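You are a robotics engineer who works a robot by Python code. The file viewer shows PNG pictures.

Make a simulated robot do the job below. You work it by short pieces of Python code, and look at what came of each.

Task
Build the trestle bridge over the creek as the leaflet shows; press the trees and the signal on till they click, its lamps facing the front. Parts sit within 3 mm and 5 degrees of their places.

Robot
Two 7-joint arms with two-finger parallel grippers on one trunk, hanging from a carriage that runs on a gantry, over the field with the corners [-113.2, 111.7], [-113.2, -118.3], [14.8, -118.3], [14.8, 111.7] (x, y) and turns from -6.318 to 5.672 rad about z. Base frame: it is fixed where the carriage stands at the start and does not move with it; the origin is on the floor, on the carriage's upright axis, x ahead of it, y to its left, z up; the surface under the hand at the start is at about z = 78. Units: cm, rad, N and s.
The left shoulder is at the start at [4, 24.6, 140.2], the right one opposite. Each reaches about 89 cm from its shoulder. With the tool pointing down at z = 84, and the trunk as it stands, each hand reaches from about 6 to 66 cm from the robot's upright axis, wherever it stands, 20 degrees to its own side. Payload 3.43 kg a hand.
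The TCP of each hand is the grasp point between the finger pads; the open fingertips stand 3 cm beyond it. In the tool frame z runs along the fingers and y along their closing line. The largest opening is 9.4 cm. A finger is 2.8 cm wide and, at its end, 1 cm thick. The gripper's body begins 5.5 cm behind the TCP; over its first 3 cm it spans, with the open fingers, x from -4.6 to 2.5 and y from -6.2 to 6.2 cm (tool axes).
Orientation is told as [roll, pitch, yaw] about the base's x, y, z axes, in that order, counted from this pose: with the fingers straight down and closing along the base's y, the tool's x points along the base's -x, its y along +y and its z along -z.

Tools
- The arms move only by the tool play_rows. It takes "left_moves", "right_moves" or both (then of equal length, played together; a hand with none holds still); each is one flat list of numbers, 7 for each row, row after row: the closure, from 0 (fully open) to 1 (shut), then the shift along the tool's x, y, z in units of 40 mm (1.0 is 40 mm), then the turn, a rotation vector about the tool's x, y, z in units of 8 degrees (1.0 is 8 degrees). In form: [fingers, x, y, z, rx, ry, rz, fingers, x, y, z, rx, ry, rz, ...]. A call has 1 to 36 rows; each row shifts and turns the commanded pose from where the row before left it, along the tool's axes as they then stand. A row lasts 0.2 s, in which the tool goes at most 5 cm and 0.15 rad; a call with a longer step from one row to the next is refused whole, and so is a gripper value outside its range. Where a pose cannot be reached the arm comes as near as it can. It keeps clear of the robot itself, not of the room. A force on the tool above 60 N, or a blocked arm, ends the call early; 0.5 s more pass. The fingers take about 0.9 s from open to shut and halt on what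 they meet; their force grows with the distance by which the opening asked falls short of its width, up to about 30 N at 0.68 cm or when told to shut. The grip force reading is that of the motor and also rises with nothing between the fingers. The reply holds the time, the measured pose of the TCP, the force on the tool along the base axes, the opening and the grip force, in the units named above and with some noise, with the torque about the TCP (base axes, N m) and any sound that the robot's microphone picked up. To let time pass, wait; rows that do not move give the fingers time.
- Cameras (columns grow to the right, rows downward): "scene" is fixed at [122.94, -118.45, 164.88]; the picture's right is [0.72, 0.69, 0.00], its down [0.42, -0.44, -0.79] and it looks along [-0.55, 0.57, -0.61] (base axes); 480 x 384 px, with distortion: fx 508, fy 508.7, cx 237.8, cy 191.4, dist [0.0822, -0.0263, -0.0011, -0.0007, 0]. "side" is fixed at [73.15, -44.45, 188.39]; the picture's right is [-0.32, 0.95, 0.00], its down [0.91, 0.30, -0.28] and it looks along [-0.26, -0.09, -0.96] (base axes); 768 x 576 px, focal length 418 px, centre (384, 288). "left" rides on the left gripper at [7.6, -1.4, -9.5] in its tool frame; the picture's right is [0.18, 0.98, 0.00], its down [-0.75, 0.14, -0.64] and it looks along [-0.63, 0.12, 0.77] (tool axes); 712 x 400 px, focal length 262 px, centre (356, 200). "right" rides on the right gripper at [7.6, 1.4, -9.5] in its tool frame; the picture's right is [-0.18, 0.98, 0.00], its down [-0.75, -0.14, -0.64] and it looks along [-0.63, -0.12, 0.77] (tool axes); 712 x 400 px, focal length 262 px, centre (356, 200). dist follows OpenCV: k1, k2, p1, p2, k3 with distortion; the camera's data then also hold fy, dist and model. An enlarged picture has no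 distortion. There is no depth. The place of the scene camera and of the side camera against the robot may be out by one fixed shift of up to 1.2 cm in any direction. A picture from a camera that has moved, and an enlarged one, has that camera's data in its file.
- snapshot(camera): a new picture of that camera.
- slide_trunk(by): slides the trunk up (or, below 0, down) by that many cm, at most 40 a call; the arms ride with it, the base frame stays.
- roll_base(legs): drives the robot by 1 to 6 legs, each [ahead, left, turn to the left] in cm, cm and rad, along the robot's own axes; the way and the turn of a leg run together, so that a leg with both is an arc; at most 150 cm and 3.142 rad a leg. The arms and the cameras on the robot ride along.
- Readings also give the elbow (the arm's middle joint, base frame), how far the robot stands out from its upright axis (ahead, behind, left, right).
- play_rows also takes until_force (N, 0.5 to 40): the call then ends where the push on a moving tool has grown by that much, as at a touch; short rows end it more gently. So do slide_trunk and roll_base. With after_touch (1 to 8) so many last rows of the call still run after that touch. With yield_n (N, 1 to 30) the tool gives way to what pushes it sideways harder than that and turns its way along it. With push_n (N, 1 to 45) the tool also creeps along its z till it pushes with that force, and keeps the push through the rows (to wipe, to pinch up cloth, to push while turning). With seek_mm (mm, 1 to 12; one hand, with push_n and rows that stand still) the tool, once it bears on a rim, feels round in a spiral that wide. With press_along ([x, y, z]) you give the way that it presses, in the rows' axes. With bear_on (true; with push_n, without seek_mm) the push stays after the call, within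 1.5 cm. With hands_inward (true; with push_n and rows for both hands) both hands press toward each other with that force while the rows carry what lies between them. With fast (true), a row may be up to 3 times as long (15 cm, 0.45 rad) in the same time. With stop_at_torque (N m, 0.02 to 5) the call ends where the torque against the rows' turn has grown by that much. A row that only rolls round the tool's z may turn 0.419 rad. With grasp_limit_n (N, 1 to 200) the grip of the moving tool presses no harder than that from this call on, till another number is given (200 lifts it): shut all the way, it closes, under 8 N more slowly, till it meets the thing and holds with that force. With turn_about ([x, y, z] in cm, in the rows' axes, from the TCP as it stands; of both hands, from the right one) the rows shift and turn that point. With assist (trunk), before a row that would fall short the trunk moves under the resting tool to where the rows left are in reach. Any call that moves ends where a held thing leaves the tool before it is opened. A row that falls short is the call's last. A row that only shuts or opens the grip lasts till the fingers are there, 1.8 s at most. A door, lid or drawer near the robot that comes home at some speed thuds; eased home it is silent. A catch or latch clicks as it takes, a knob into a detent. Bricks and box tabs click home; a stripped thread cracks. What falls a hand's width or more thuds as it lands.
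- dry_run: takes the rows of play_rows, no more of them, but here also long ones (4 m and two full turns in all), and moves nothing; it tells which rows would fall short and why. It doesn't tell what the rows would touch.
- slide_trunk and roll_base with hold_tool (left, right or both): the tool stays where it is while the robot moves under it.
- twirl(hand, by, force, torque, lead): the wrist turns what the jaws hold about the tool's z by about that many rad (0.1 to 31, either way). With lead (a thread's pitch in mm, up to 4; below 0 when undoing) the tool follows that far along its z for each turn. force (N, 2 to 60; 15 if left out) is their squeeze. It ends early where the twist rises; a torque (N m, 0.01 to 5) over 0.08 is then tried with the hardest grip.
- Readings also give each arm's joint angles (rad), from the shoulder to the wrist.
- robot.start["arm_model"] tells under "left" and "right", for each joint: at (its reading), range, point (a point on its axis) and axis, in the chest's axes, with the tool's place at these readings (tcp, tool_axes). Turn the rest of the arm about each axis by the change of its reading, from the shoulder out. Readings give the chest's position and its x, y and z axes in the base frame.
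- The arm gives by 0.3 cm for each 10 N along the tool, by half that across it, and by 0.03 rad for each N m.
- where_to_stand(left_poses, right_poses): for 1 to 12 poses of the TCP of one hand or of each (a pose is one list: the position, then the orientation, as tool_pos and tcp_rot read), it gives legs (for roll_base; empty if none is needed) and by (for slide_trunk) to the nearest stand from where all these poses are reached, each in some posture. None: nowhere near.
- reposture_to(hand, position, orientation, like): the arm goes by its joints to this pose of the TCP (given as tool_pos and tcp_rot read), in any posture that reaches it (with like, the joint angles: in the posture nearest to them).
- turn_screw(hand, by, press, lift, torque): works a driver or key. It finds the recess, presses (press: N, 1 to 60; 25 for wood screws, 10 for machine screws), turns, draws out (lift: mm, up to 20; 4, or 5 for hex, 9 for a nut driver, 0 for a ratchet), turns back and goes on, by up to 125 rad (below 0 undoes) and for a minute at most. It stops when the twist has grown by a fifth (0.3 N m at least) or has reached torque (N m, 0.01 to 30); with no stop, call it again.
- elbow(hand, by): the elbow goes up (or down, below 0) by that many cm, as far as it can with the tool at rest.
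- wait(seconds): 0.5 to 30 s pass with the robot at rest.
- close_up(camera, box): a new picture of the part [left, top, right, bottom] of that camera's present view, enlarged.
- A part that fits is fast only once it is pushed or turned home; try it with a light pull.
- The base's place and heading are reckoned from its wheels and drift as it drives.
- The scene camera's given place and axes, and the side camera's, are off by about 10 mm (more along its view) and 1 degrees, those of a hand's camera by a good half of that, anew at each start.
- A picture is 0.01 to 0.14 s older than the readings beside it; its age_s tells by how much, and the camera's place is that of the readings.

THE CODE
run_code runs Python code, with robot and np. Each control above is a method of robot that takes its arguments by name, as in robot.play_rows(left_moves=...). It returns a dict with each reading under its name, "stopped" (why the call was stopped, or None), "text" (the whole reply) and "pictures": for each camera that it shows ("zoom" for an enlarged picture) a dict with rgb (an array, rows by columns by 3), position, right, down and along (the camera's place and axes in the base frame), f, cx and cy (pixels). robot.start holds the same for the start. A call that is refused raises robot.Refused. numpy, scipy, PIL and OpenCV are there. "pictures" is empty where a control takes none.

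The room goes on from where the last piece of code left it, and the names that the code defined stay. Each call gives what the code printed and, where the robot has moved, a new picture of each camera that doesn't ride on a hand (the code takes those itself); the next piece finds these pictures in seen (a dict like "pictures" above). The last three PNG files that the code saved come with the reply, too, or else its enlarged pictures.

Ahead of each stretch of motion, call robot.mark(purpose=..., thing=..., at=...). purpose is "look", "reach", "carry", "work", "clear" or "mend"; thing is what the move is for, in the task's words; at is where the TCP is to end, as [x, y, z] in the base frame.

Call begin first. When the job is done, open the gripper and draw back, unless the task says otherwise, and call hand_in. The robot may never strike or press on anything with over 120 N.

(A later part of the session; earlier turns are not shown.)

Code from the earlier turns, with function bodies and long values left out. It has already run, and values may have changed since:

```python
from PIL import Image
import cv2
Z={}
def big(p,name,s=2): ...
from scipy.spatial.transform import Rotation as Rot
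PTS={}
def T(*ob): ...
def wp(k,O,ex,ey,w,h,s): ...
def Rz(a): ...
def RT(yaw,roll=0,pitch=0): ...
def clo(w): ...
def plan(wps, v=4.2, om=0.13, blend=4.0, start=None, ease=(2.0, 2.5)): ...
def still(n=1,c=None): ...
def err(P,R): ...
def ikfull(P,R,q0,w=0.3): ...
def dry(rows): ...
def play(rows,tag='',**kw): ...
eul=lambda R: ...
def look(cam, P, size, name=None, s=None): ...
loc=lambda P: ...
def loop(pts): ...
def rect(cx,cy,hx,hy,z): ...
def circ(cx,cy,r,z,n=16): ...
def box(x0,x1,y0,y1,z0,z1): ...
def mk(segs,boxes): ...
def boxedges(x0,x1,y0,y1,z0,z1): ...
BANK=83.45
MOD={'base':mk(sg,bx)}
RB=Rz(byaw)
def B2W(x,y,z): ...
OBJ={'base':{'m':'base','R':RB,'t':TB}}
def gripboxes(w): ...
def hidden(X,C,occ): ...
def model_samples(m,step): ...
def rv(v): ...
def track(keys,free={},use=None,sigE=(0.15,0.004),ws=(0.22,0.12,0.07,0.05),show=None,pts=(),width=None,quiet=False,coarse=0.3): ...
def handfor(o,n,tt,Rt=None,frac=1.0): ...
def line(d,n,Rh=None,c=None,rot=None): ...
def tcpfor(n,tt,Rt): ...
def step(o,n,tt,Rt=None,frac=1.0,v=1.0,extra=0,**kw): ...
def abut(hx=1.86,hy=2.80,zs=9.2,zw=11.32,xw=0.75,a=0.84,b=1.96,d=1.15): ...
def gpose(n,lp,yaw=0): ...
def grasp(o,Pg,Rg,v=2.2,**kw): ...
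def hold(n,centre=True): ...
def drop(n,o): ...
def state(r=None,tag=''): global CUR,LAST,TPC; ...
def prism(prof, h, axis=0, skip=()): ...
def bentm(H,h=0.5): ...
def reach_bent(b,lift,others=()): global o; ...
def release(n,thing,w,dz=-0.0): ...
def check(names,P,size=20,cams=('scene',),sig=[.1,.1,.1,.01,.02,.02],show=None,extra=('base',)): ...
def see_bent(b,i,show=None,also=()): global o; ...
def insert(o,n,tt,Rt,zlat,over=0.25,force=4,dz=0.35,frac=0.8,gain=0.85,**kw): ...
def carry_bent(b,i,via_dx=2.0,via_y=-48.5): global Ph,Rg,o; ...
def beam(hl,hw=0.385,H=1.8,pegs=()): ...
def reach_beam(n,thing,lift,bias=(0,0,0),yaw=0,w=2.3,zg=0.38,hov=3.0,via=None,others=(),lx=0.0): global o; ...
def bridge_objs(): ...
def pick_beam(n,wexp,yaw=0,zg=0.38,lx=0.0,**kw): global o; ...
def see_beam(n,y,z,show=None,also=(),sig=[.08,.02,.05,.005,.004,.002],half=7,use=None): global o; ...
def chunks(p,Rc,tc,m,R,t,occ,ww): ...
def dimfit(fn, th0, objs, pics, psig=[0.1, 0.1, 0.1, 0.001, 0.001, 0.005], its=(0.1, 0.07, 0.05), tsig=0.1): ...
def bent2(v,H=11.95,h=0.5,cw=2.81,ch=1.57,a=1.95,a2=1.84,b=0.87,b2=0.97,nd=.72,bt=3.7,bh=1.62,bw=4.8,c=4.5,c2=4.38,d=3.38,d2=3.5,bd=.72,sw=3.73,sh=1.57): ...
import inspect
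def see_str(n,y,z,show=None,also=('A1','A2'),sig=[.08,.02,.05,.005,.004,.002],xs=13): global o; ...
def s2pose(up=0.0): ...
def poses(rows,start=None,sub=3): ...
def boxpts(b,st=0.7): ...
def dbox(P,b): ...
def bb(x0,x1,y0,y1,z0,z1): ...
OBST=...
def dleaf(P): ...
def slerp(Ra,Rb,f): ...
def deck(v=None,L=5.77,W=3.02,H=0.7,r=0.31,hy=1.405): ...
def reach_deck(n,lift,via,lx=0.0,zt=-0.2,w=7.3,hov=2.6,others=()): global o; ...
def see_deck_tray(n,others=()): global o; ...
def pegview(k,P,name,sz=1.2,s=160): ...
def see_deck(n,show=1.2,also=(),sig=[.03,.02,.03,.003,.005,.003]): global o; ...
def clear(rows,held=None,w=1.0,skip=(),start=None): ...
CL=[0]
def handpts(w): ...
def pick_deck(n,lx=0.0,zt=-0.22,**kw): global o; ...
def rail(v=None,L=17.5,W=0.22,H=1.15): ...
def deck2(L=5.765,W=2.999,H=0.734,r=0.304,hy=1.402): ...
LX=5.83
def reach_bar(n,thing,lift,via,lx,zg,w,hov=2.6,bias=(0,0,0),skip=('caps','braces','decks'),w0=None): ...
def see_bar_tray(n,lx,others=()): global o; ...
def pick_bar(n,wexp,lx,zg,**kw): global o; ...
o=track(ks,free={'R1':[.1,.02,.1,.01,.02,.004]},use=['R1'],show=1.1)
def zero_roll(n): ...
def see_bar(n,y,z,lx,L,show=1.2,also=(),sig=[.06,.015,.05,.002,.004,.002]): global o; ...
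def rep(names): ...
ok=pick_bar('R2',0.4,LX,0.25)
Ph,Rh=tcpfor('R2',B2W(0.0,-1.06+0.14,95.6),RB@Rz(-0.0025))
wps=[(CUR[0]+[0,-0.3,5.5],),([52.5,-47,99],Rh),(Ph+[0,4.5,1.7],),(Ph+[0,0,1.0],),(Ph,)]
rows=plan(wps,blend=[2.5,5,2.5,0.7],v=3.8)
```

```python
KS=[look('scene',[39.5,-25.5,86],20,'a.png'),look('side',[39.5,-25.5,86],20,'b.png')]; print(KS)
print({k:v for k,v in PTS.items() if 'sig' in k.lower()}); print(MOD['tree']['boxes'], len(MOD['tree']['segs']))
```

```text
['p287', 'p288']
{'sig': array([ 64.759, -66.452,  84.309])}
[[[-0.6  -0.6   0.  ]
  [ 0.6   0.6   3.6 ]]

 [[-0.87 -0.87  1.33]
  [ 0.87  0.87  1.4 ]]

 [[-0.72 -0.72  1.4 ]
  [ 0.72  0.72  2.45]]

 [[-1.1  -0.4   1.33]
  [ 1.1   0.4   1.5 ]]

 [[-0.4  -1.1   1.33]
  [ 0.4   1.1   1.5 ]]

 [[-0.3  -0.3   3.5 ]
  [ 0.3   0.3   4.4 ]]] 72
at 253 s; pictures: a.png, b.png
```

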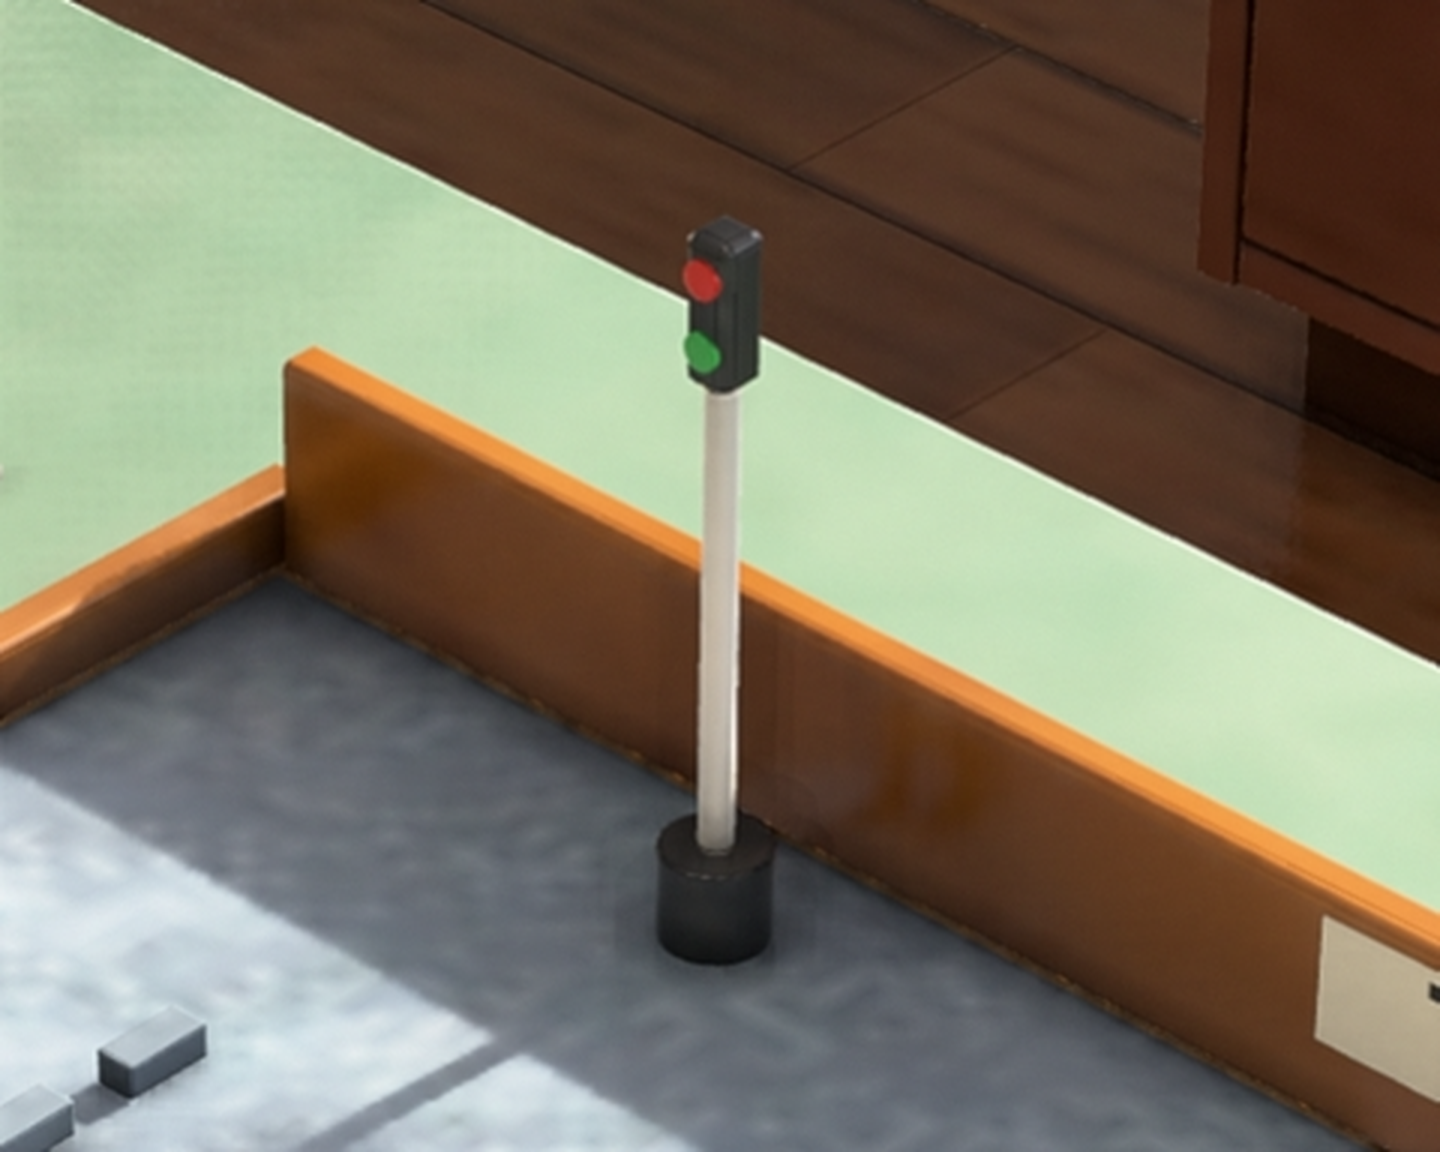

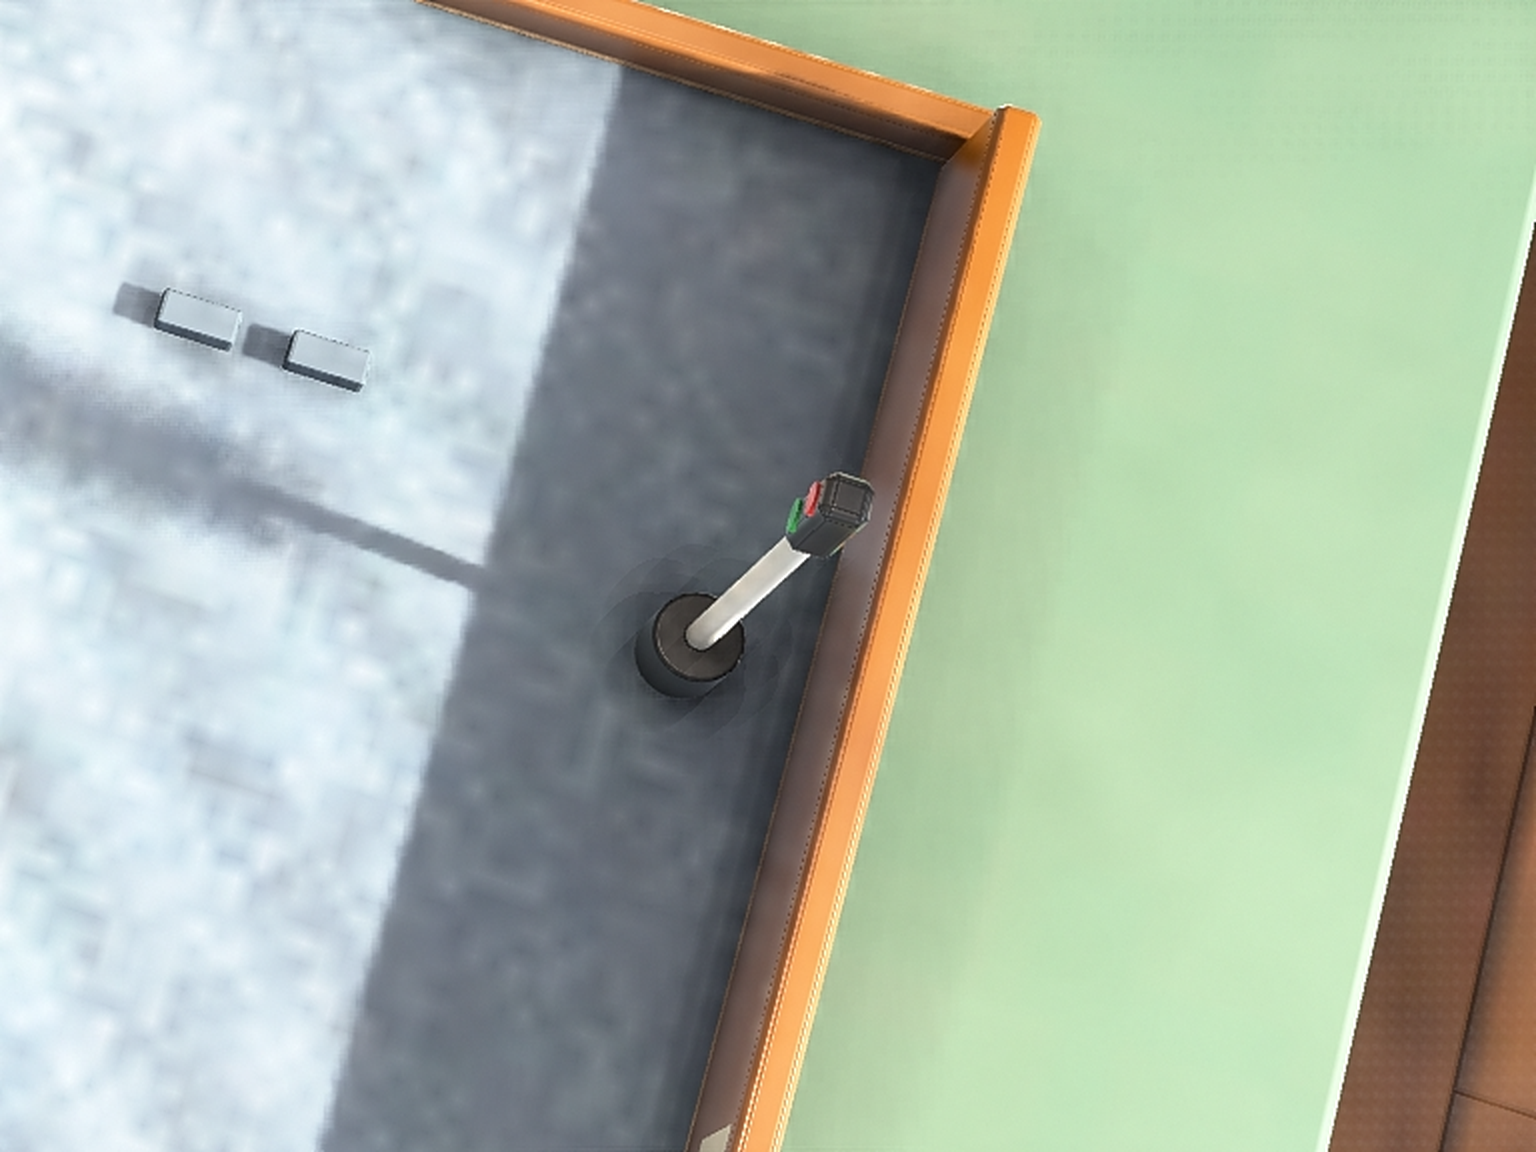

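```python
src=inspect.getsource(track)
a_="Xl,Dl,I=SM[n]; R,t=opose(n,x); X=Xl@R.T+t"
assert a_ in src
src=src.replace(a_,"R,t=opose(n,x); Xl,Dl,I=viewsamp(n,R,t,tc,*SM[n]); X=Xl@R.T+t")
b_="R,t=opose(n,x); X=SM[n][0]@R.T+t"
assert b_ in src
src=src.replace(b_,"R,t=opose(n,x); X=viewsamp(n,R,t,tc,*SM[n])[0]@R.T+t")
def viewsamp(n,R,t,tc,Xl,Dl,I):
    cy=MOD[OBJ[n]['m']].get('cyl')
    if not cy: return Xl,Dl,I
    c=(tc-t)@R; segs=[]
    for (cx,cy_,r,z0,z1) in cy:
        d=c[:2]-[cx,cy_]; D=np.linalg.norm(d)
        if D<r*1.5: continue
        a0=np.arctan2(d[1],d[0]); da=np.arccos(r/D)
        for s in (-1,1):
            q=np.array([cx+r*np.cos(a0+s*da),cy_+r*np.sin(a0+s*da)]); segs.append(((*q,z0),(*q,z1)))
    if not segs: return Xl,Dl,I
    X2,D2,I2=model_samples({'segs':np.array(segs)},0.12); return np.vstack([Xl,X2]),np.vstack([Dl,D2]),np.r_[I,I2+10**7]
track_old=track; exec(src,globals())
def sigmod(r=0.92,h=1.78,rp=0.29):
    m=mk(circ(0,0,r,0,20)+circ(0,0,r,h,20),[box(-.62,.62,-.62,.62,0,h),box(-.82,.82,-.35,.35,0,h),box(-.35,.35,-.82,.82,0,h),box(-.19,.19,-.19,.19,h,10.7),box(-.47,.47,-.6,.42,10.6,13.4)])
    m['cyl']=[(0,0,r,0.05,h-0.05),(0,0,rp,h+0.3,10.3)]; return m
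MOD['sig']=sigmod(); OBJ['SG']={'m':'sig','R':np.eye(3),'t':np.array([39.51,-25.52,79.1])}
o_=track(KS,free={'SG':[.1,.1,.1,.003,.003,0]},use=['SG'],show=2)
print(OBJ['SG']['t'])
print('head top',T(('p287',725,232,3),('p288',847,497,2)),'red',T(('p287',701,280,3),('p288',811,499,2)),'green',T(('p287',701,352,3),('p288',794,515,2)))
im=wp('p288',OBJ['SG']['t']+[-1,-1,13.35],[0,1,0],[1,0,0],2,2,300).copy()
for v in np.arange(0,2.01,0.25): cv2.line(im,(int(v*300),0),(int(v*300),15),(255,0,0),1); cv2.line(im,(0,int(v*300)),(15,int(v*300)),(255,0,0),1)
Image.fromarray(im).save('c.png')
```

```text
fit: p287/SG:63,0.27mm p288/SG:60,0.19mm
 hand err [0. 0. 0. 0. 0. 0.] sd [0.15 0.15 0.15 4.   4.   4.  ]
 SG: moved [ 0.1  -0.09 -0.06 -0.89 -0.77  0.  ] sd [0.02 0.02 0.03 2.19 2.42 0.  ] | in base frame [-8.01 36.12 79.04] rpy mrad [-0.9 -0.8 -1.4]
[ 39.606 -25.609  79.043]
head top (array([ 39.62, -25.66,  92.49]), 0.0) red (array([ 39.64, -26.2 ,  91.86]), 0.4) green (array([ 39.62, -26.17,  90.53]), 0.1)
at 253 s; pictures: a.png, b.png, c.png
```

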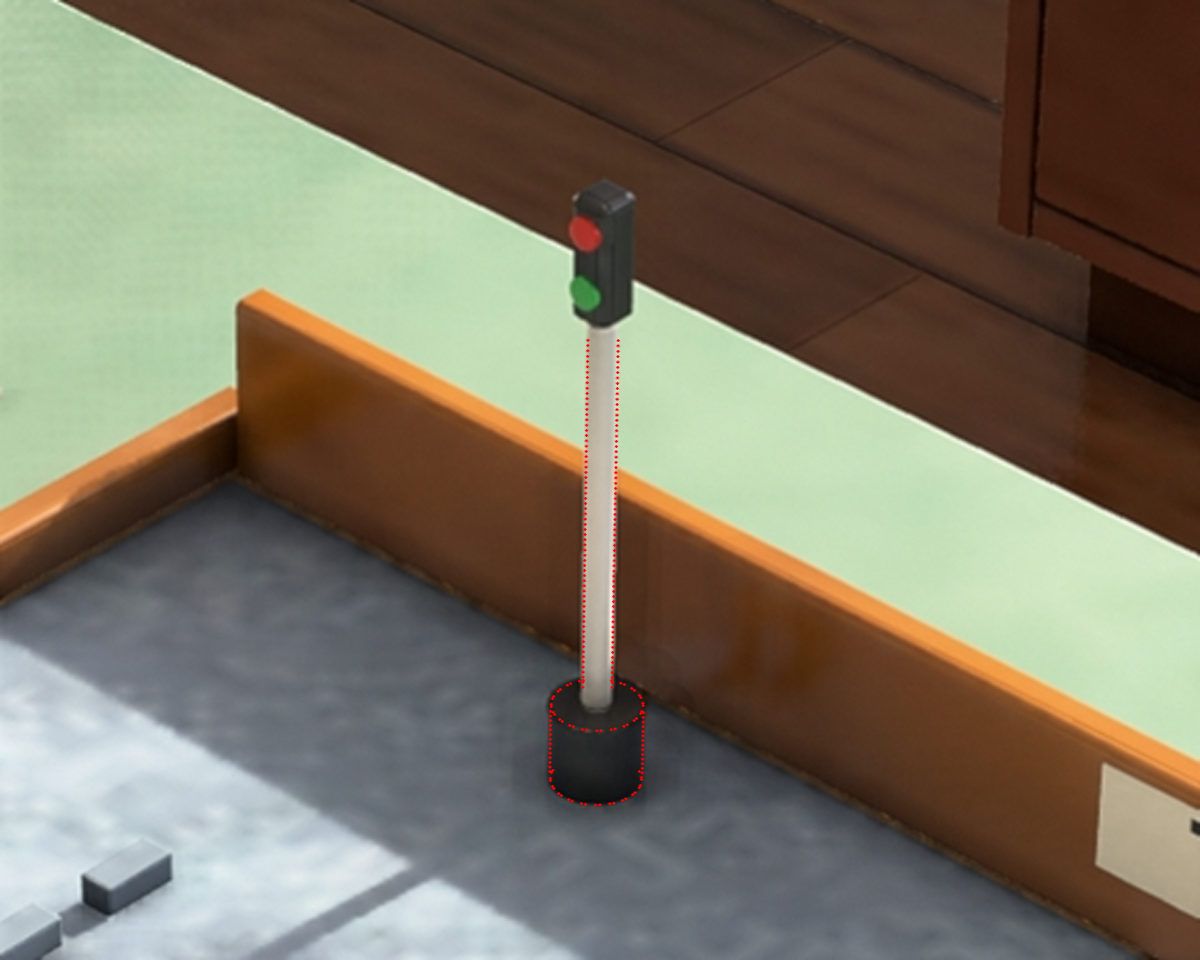

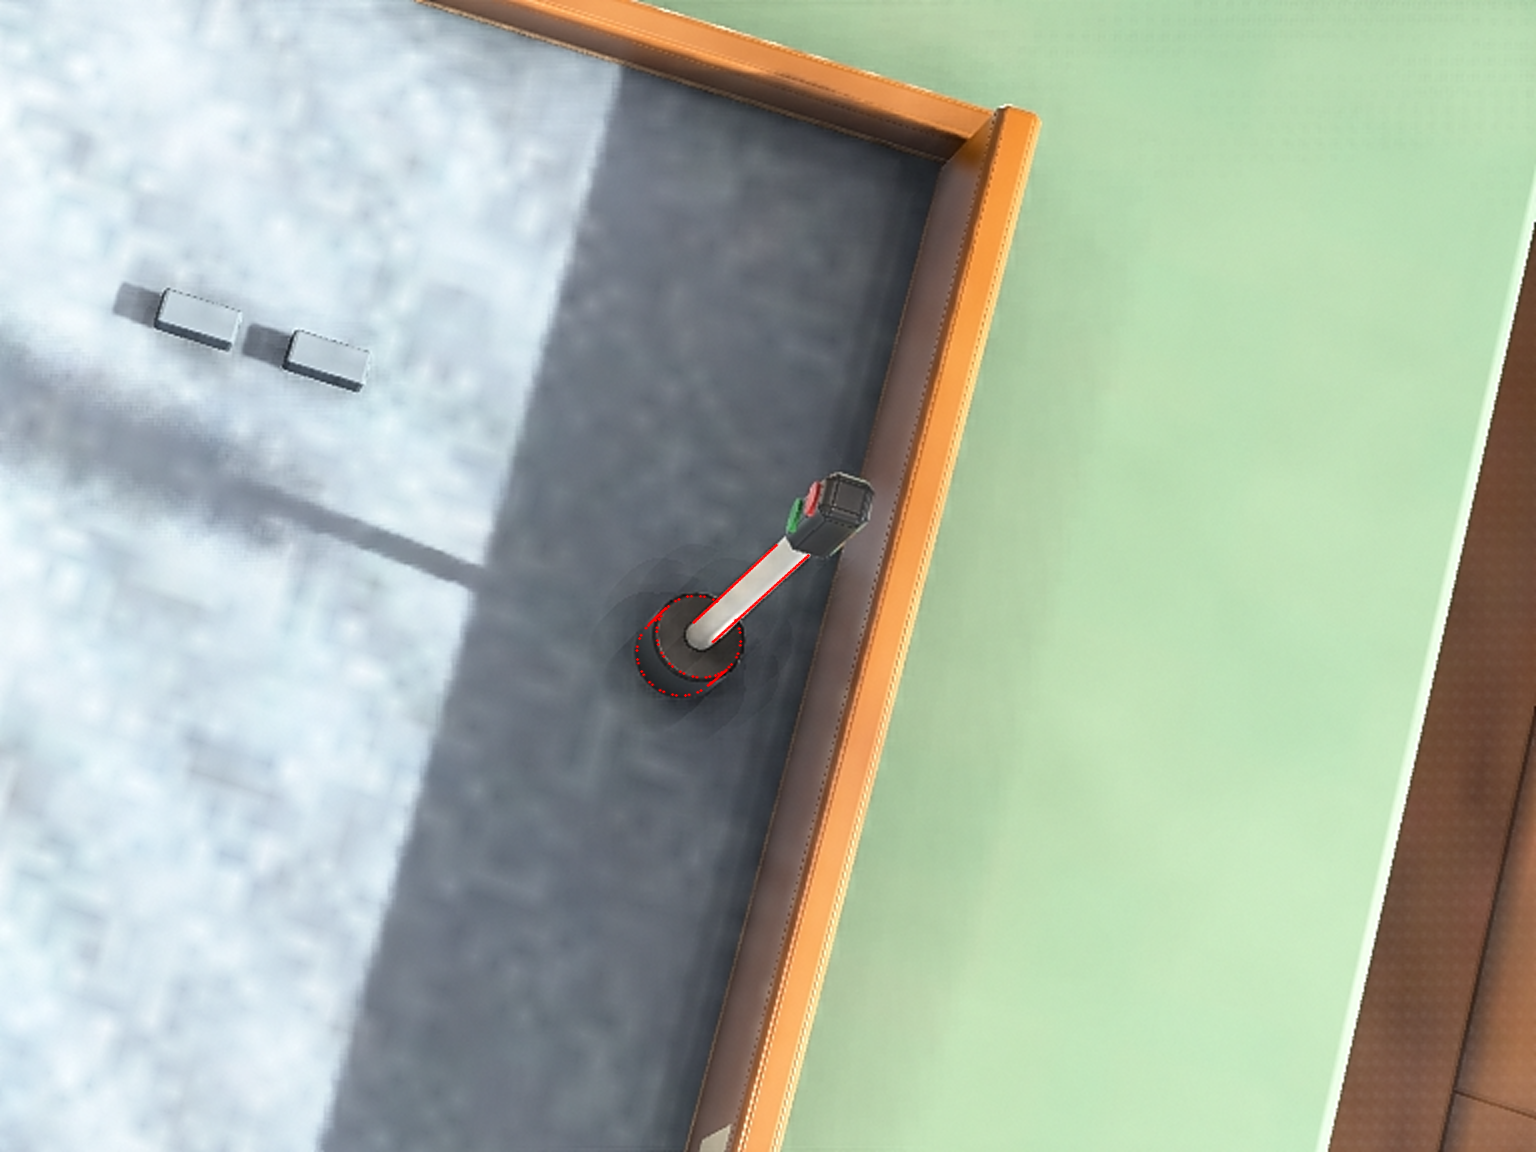

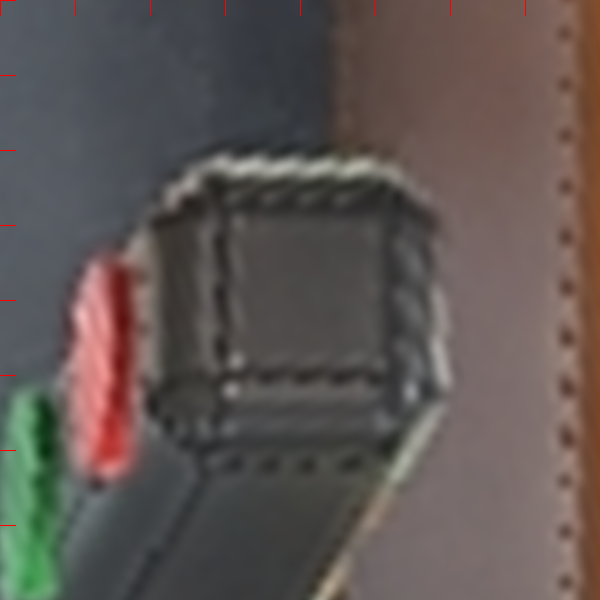

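```python
MOD['sig']=sigmod(0.95,1.78,0.3)
o_=track(KS,free={'SG':[.05,.05,.05,.002,.002,0]},use=['SG'],show=None)
OBJ['SG']['R']=np.eye(3)
release('R2','rail',1.2)
Pg,Rg=OBJ['SG']['t']+[0,0,10.85+3.0],RT(np.pi/2); Ph=Pg+[0,0,3.8]
robot.mark(purpose='reach',thing='signal',at=Pg.round(1).tolist())
rows=plan([(CUR[0]+[0,0,4.0],),(Ph+[0.3,-1.5,2.5],Rg,clo(3.0)),(Ph,)],blend=[1.5,2.2],om=0.145); print(len(rows))
clear(rows,w=3.0,skip=('caps','decks'),start=CUR); assert CL[0]>1.0
play(rows); err(Ph,Rg); print(LAST['right_joint angles'])
c=OBJ['SG']['t']
ks=[look('right',c+[0,0,7],18),look('scene',c+[0,0,8],22)]
o=track(ks,free={'SG':[.02,.02,.02,.001,.001,0]},use=['SG'],show=1.5); print(o['hand'][0],Ph)
```

```text
fit: p287/SG:65,0.21mm p288/SG:61,0.16mm
 hand err [0. 0. 0. 0. 0. 0.] sd [0.15 0.15 0.15 4.   4.   4.  ]
 SG: moved [-0.02  0.01  0.02 -0.76  0.06 -0.  ] sd [0.02 0.01 0.03 1.59 1.73 0.  ] | in base frame [-8.03 36.13 79.06] rpy mrad [-1.7 -0.7 -1.4]
open pos [ 53.69 -62.75  97.22] rpy [-0.002 -0.    -0.004] F [0.5, -0.8, -0.1] M [0.0, 0.0, -0.02] w 1.19 g 0.0 t 253.7
15
hand {'signal': (1.4, 15.0), 'braces': (4.9, 0.0)}
 pos [ 39.41 -25.63  96.57] rpy [-0.005 -0.003  1.57 ] F [0.2, -0.2, -0.5] M [0.0, -0.03, 0.01] w 2.96 g 0.1 t 257.4
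  err pos [-0.18  -0.031 -0.143] rot mrad [ 2.5 -5.4 -0.7]
[0.047, 0.911, -1.012, 2.274, -1.363, -1.089, 1.857]
 fit: p289/SG:60,0.17mm p290/SG:59,0.18mm
 hand err [-0.15  0.01 -0.11  0.12 -0.06  0.01] sd [0.03 0.07 0.13 3.58 2.17 4.  ]
 SG: moved [-0.   -0.    0.   -0.16  0.33 -0.  ] sd [0.01 0.01 0.02 0.96 0.93 0.  ] | in base frame [-8.03 36.13 79.06] rpy mrad [-0.2  0.3 -1.4]
[ 39.253 -25.617  96.458] [ 39.587 -25.597  96.71 ]
at 257 s; pictures: scene, side, a.png, b.png
```

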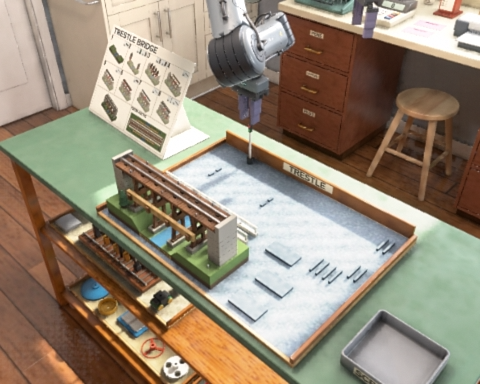

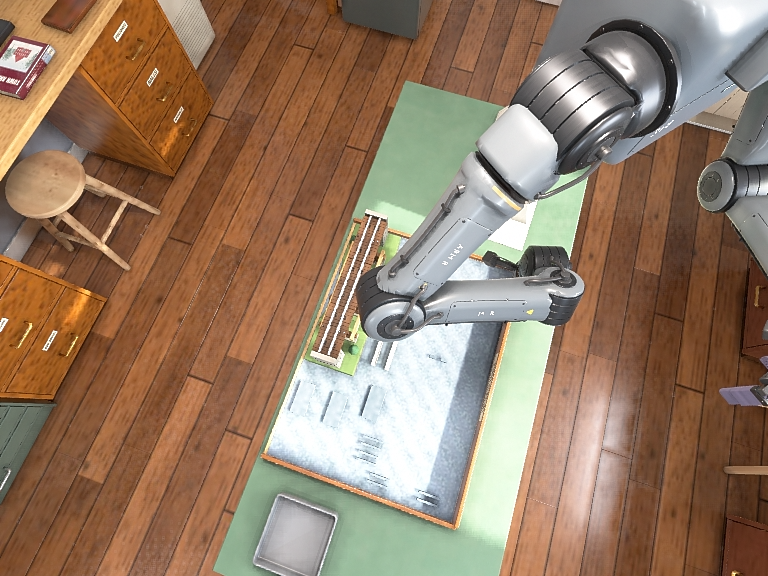

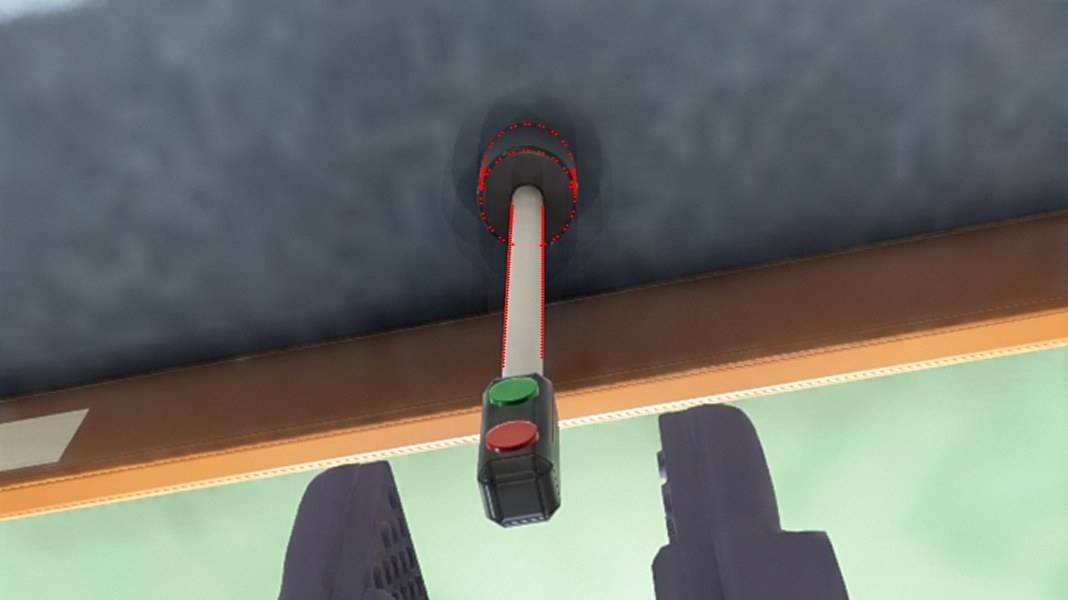

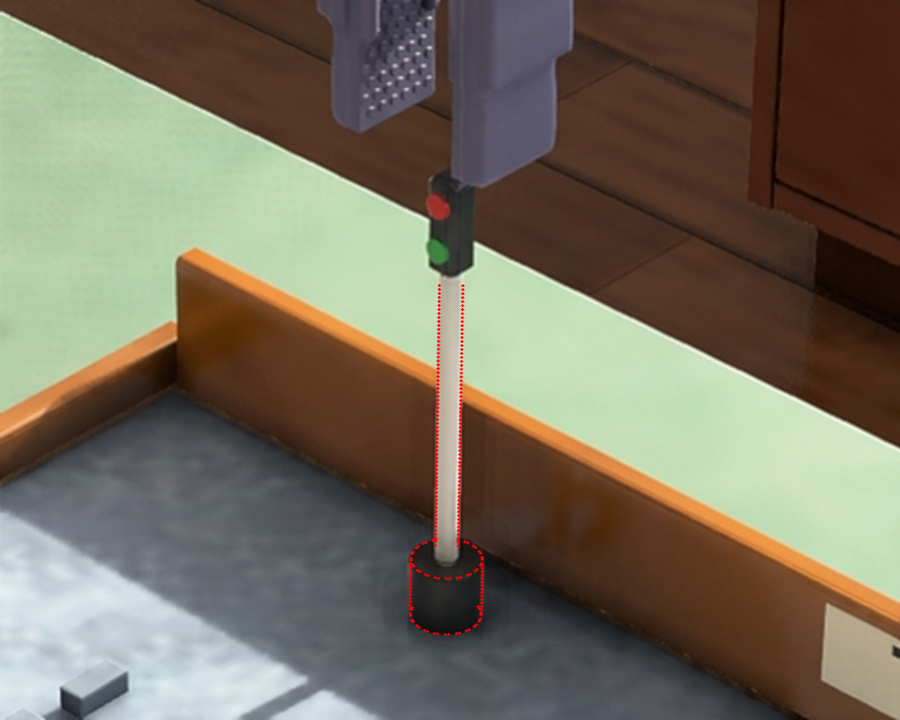

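```python
Pg=OBJ['SG']['t']+[0,0,10.85+3.0]
play(plan([(Pg+[0,0,2.4],Rg),(Pg,Rg,clo(1.9))],start=o['hand'],v=1.6,blend=1.0))
ks=[look('right',c+[0,0,7],18),look('scene',c+[0,0,8],22)]
o=track(ks,free={'SG':[.02,.02,.02,.001,.001,0]},use=['SG'],show=None); print(o['hand'][0],Pg)
big(Z[ks[0]],'c.png',1.2)
KB=[look('scene',B2W(x,0,93.5),20) for x in (-12,0,12)]+[look('side',B2W(x,0,93),26) for x in (-10,10)]+[look('scene',B2W(16,-4,85),18)]
o_=track(KB[3:]+KB[:3],free={n:[.04,.04,.02,.002,.002,.005] for n in ('D1','D2','D3','R1','R2','S1','S2')},use=bridge_objs(),show=1.5,quiet=True)
rep(('D3','D2','D1','R1','R2','S1','S2')); print(KB)
```

```text
pos [ 39.85 -25.62  93.09] rpy [0.007 0.003 1.572] F [-0.1, 0.7, -0.3] M [-0.01, 0.02, -0.01] w 1.87 g 0.0 t 258.7
 fit: p291/SG:62,0.14mm p292/SG:61,0.20mm
 hand err [-0.05  0.06 -0.09  0.82  1.73 -0.01] sd [0.03 0.06 0.12 3.7  2.11 4.  ]
 SG: moved [-0.   -0.    0.   -0.04 -0.03  0.  ] sd [0.01 0.01 0.02 0.96 0.93 0.  ] | in base frame [-8.03 36.12 79.07] rpy mrad [-0.2  0.3 -1.4]
[ 39.79  -25.554  92.999] [ 39.586 -25.6    92.912]
D3 [-11.64   0.02  93.04] [ 4.   0.3 -2.3]
D2 [ 0.07 -0.03 93.06] [ 2.3  0.4 -3.6]
D1 [11.71 -0.07 93.06] [ 2.6 -2.2 -4. ]
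R1 [-0.04  1.07 93.81] [ 4.8 -0.4 -6.5]
R2 [ 0.08 -1.19 93.81] [-5.7 -0.5 -4. ]
S1 [-0.05  1.43 91.22] [3.8 1.3 1.8]
S2 [ 0.04 -1.4  91.22] [-1.7 -3.6 -1.3]
['p293', 'p294', 'p295', 'p296', 'p297', 'p298']
at 259 s; pictures: scene, side, a.png, b.png, c.png
```

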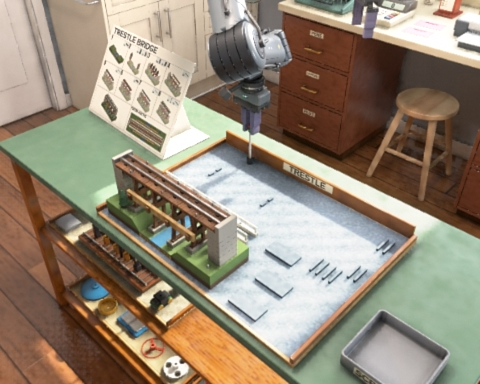

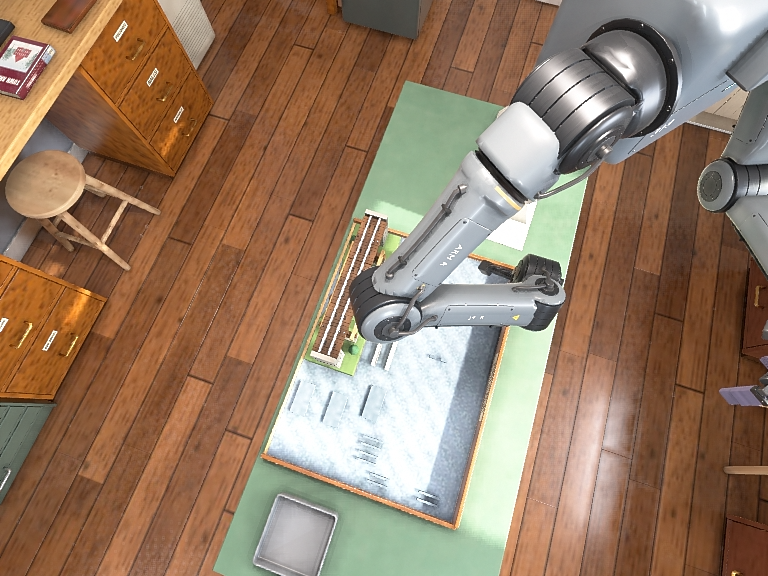

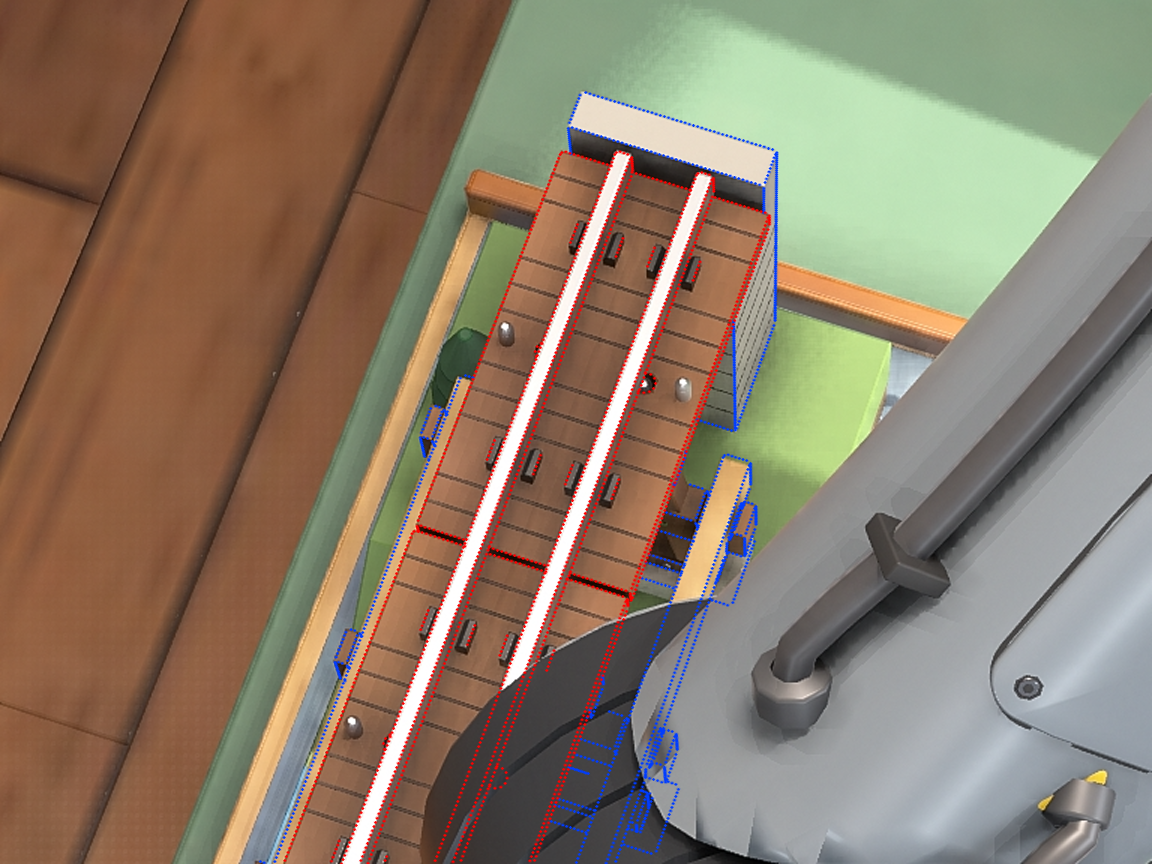

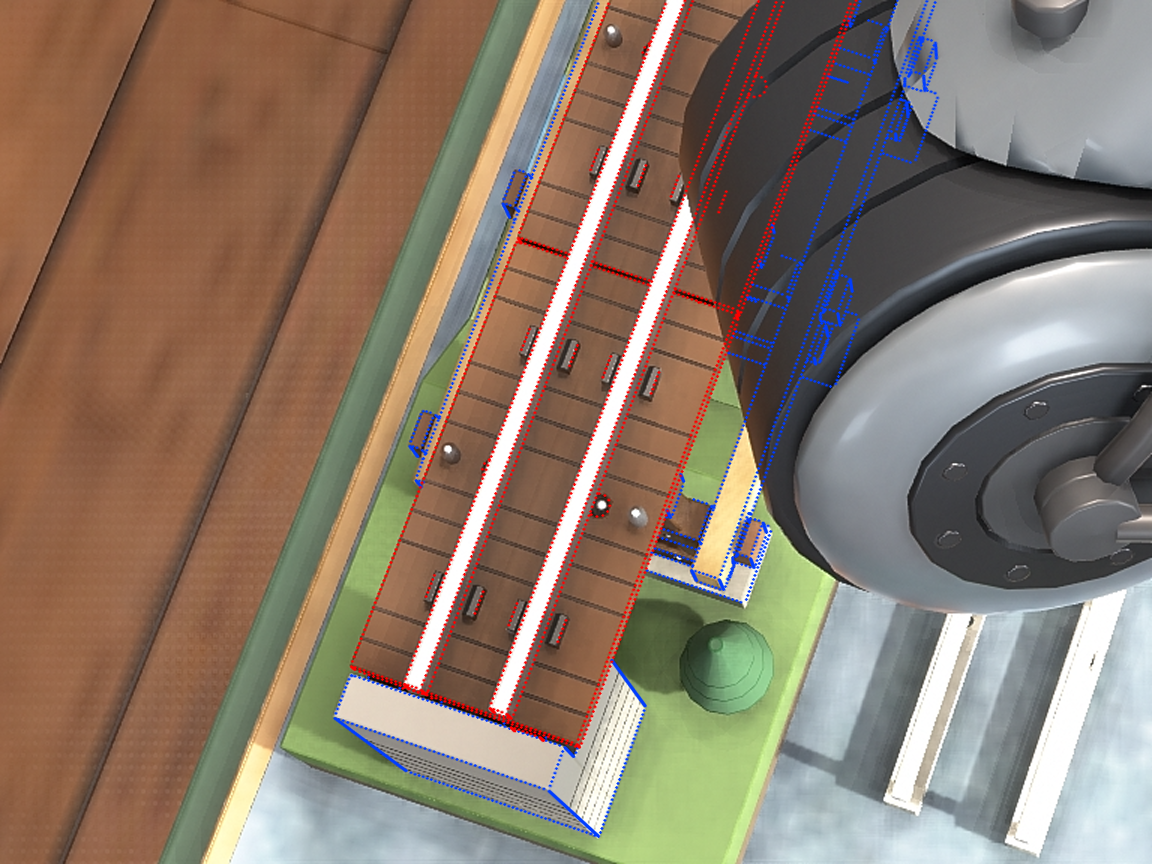

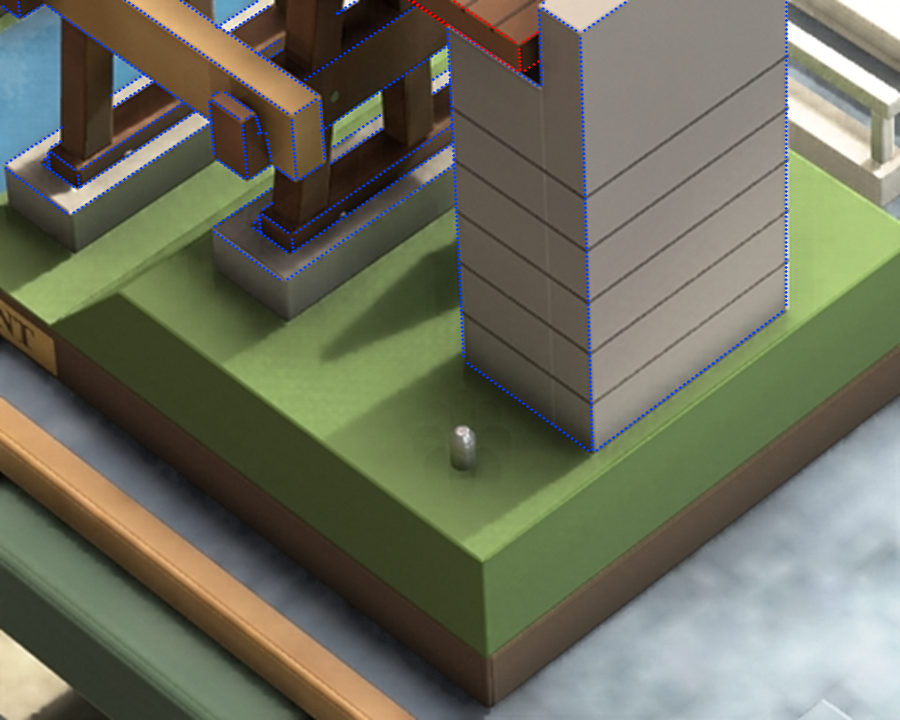

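```python
play(line([-0.15,-0.03,-0.05],1,c=clo(1.5))+still(1,1.0),'grip')
hold('SG')
def see_sig(P=None,show=1.3,use=(),sig=[.08,.05,.08,.01,.006,0]):
    global o
    c=CUR[0]+CUR[1]@OBJ['SG']['t']
    ks=[look('right',c+[0,0,3],18),look('scene',c+[0,0,5],20)]
    o=track(ks,free={'SG':sig},use=['SG',*use],show=show,coarse=0.2); print(OBJ['SG']['t'],np.round(Rot.from_matrix(RT(np.pi/2)@OBJ['SG']['R']).as_rotvec()*1e3,1)); return ks
ks=see_sig()
```

```text
grip pos [ 39.65 -25.61  92.9 ] rpy [0.007 0.001 1.57 ] F [0.1, -0.1, 0.4] M [-0.03, -0.04, 0.0] w 0.89 g 29.9 t 259.4
in hand [-0.031  0.    13.834]
 fit: p299/SG:58,0.13mm p300/SG:57,0.18mm
 hand err [-0.01 -0.04 -0.02 -0.04  0.11  0.  ] sd [0.09 0.1  0.1  3.7  3.64 4.  ]
 SG: moved [ 0.03  0.02  0.07 -1.98  4.02  0.  ] sd [0.01 0.03 0.06 5.04 2.16 0.  ] | in base frame [-8.05 36.1  79.11] rpy mrad [-2.2  4.4 -1.4]
[-0.047 -0.03  13.764] [-0.8 -2.8  0.4]
at 259 s; pictures: scene, side, a.png, b.png
```

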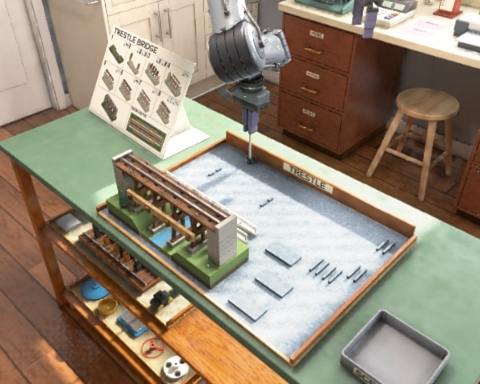

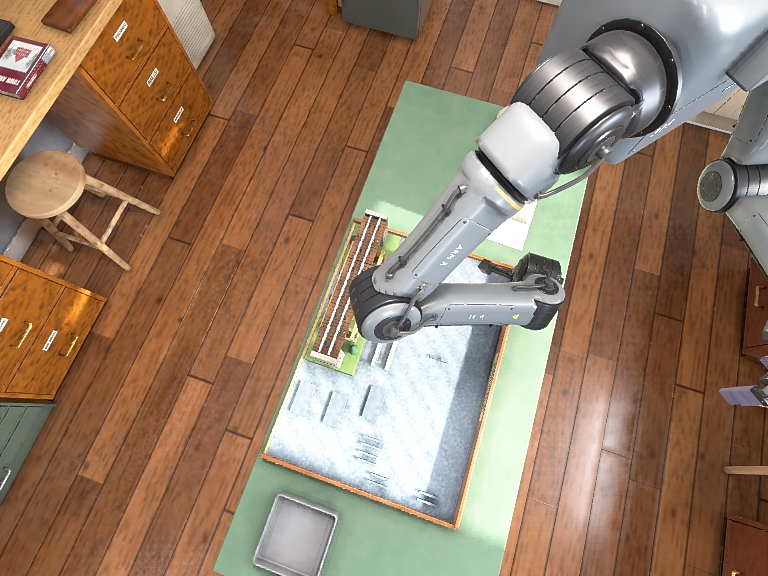

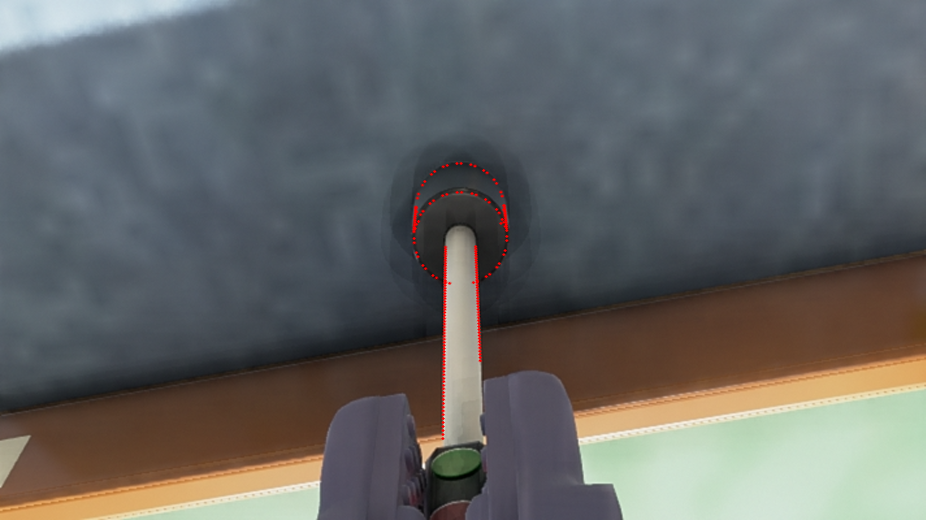

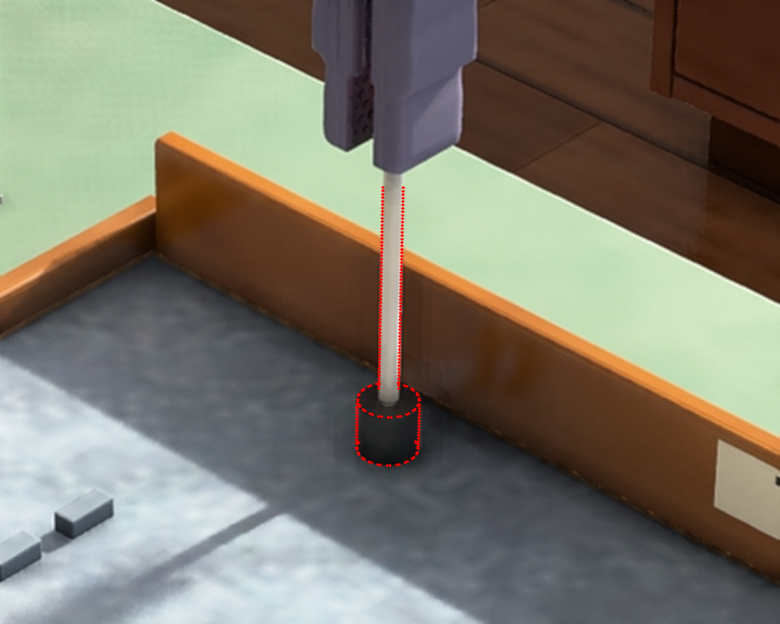

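```python
m=mk(circ(0,0,0.24,0,8),[box(-.17,.17,-.17,.17,0,0.8)]); m['cyl']=[(0,0,0.24,0.03,0.55)]; MOD['peg']=m
OBJ['PEG']={'m':'peg','R':np.eye(3),'t':np.array([64.759,-66.452,BANK])}
Image.fromarray(cv2.resize(pegview(KB[5],OBJ['PEG']['t'],''),None,fx=2,fy=2)).save('c.png')
Ph,Rh=tcpfor('SG',OBJ['PEG']['t']+[0.05,0.0,1.9],RB)
wps=[(CUR[0]+[0,-0.3,6],),([69.8,-55,100.3],Rh),([69.8,-67.2,100.3],),(Ph+[0,-0.15,0.9],),(Ph,)]
rows=plan(wps,blend=[3,6,3,0.8],v=4.0); print(len(rows)); OBST['bank']=bb(-19.3,19.3,-6.7,6.7,79,83.45)
clear(rows,('SG',[-.95,.95,-.95,.95,0,1.8]),w=0.9,skip=('signal',)); assert CL[0]>0.9
X=boxpts([-.5,.5,-.6,.5,1.8,13.4],0.5)@OBJ['SG']['R'].T+OBJ['SG']['t']; print([min(round(float(dbox(X@R.T+p,OBST[k]).min()),1) for k in ('A2','decks')) for p,R in poses(rows,o['hand'])[::3]])
print(dry(rows)[1][:200])
```

```text
19
hand {'A2': (1.5, 19.0), 'caps': (2.4, 19.0), 'decks': (1.3, 19.0)}
SG {'A2': (1.2, 19.0), 'caps': (1.3, 19.0), 'braces': (4.2, 19.0), 'backwall': (1.9, 0.3), 'tree2': (4.2, 12.3), 'bank': (1.9, 19.0)}
[32.5, 32.5, 32.3, 30.4, 27.8, 25.2, 22.6, 20.0, 17.4, 14.8, 12.2, 9.6, 7.0, 4.7, 2.9, 3.2, 3.1, 2.1, 1.4, 1.3]
every row is in reach
at 259 s; pictures: scene, side, c.png
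```

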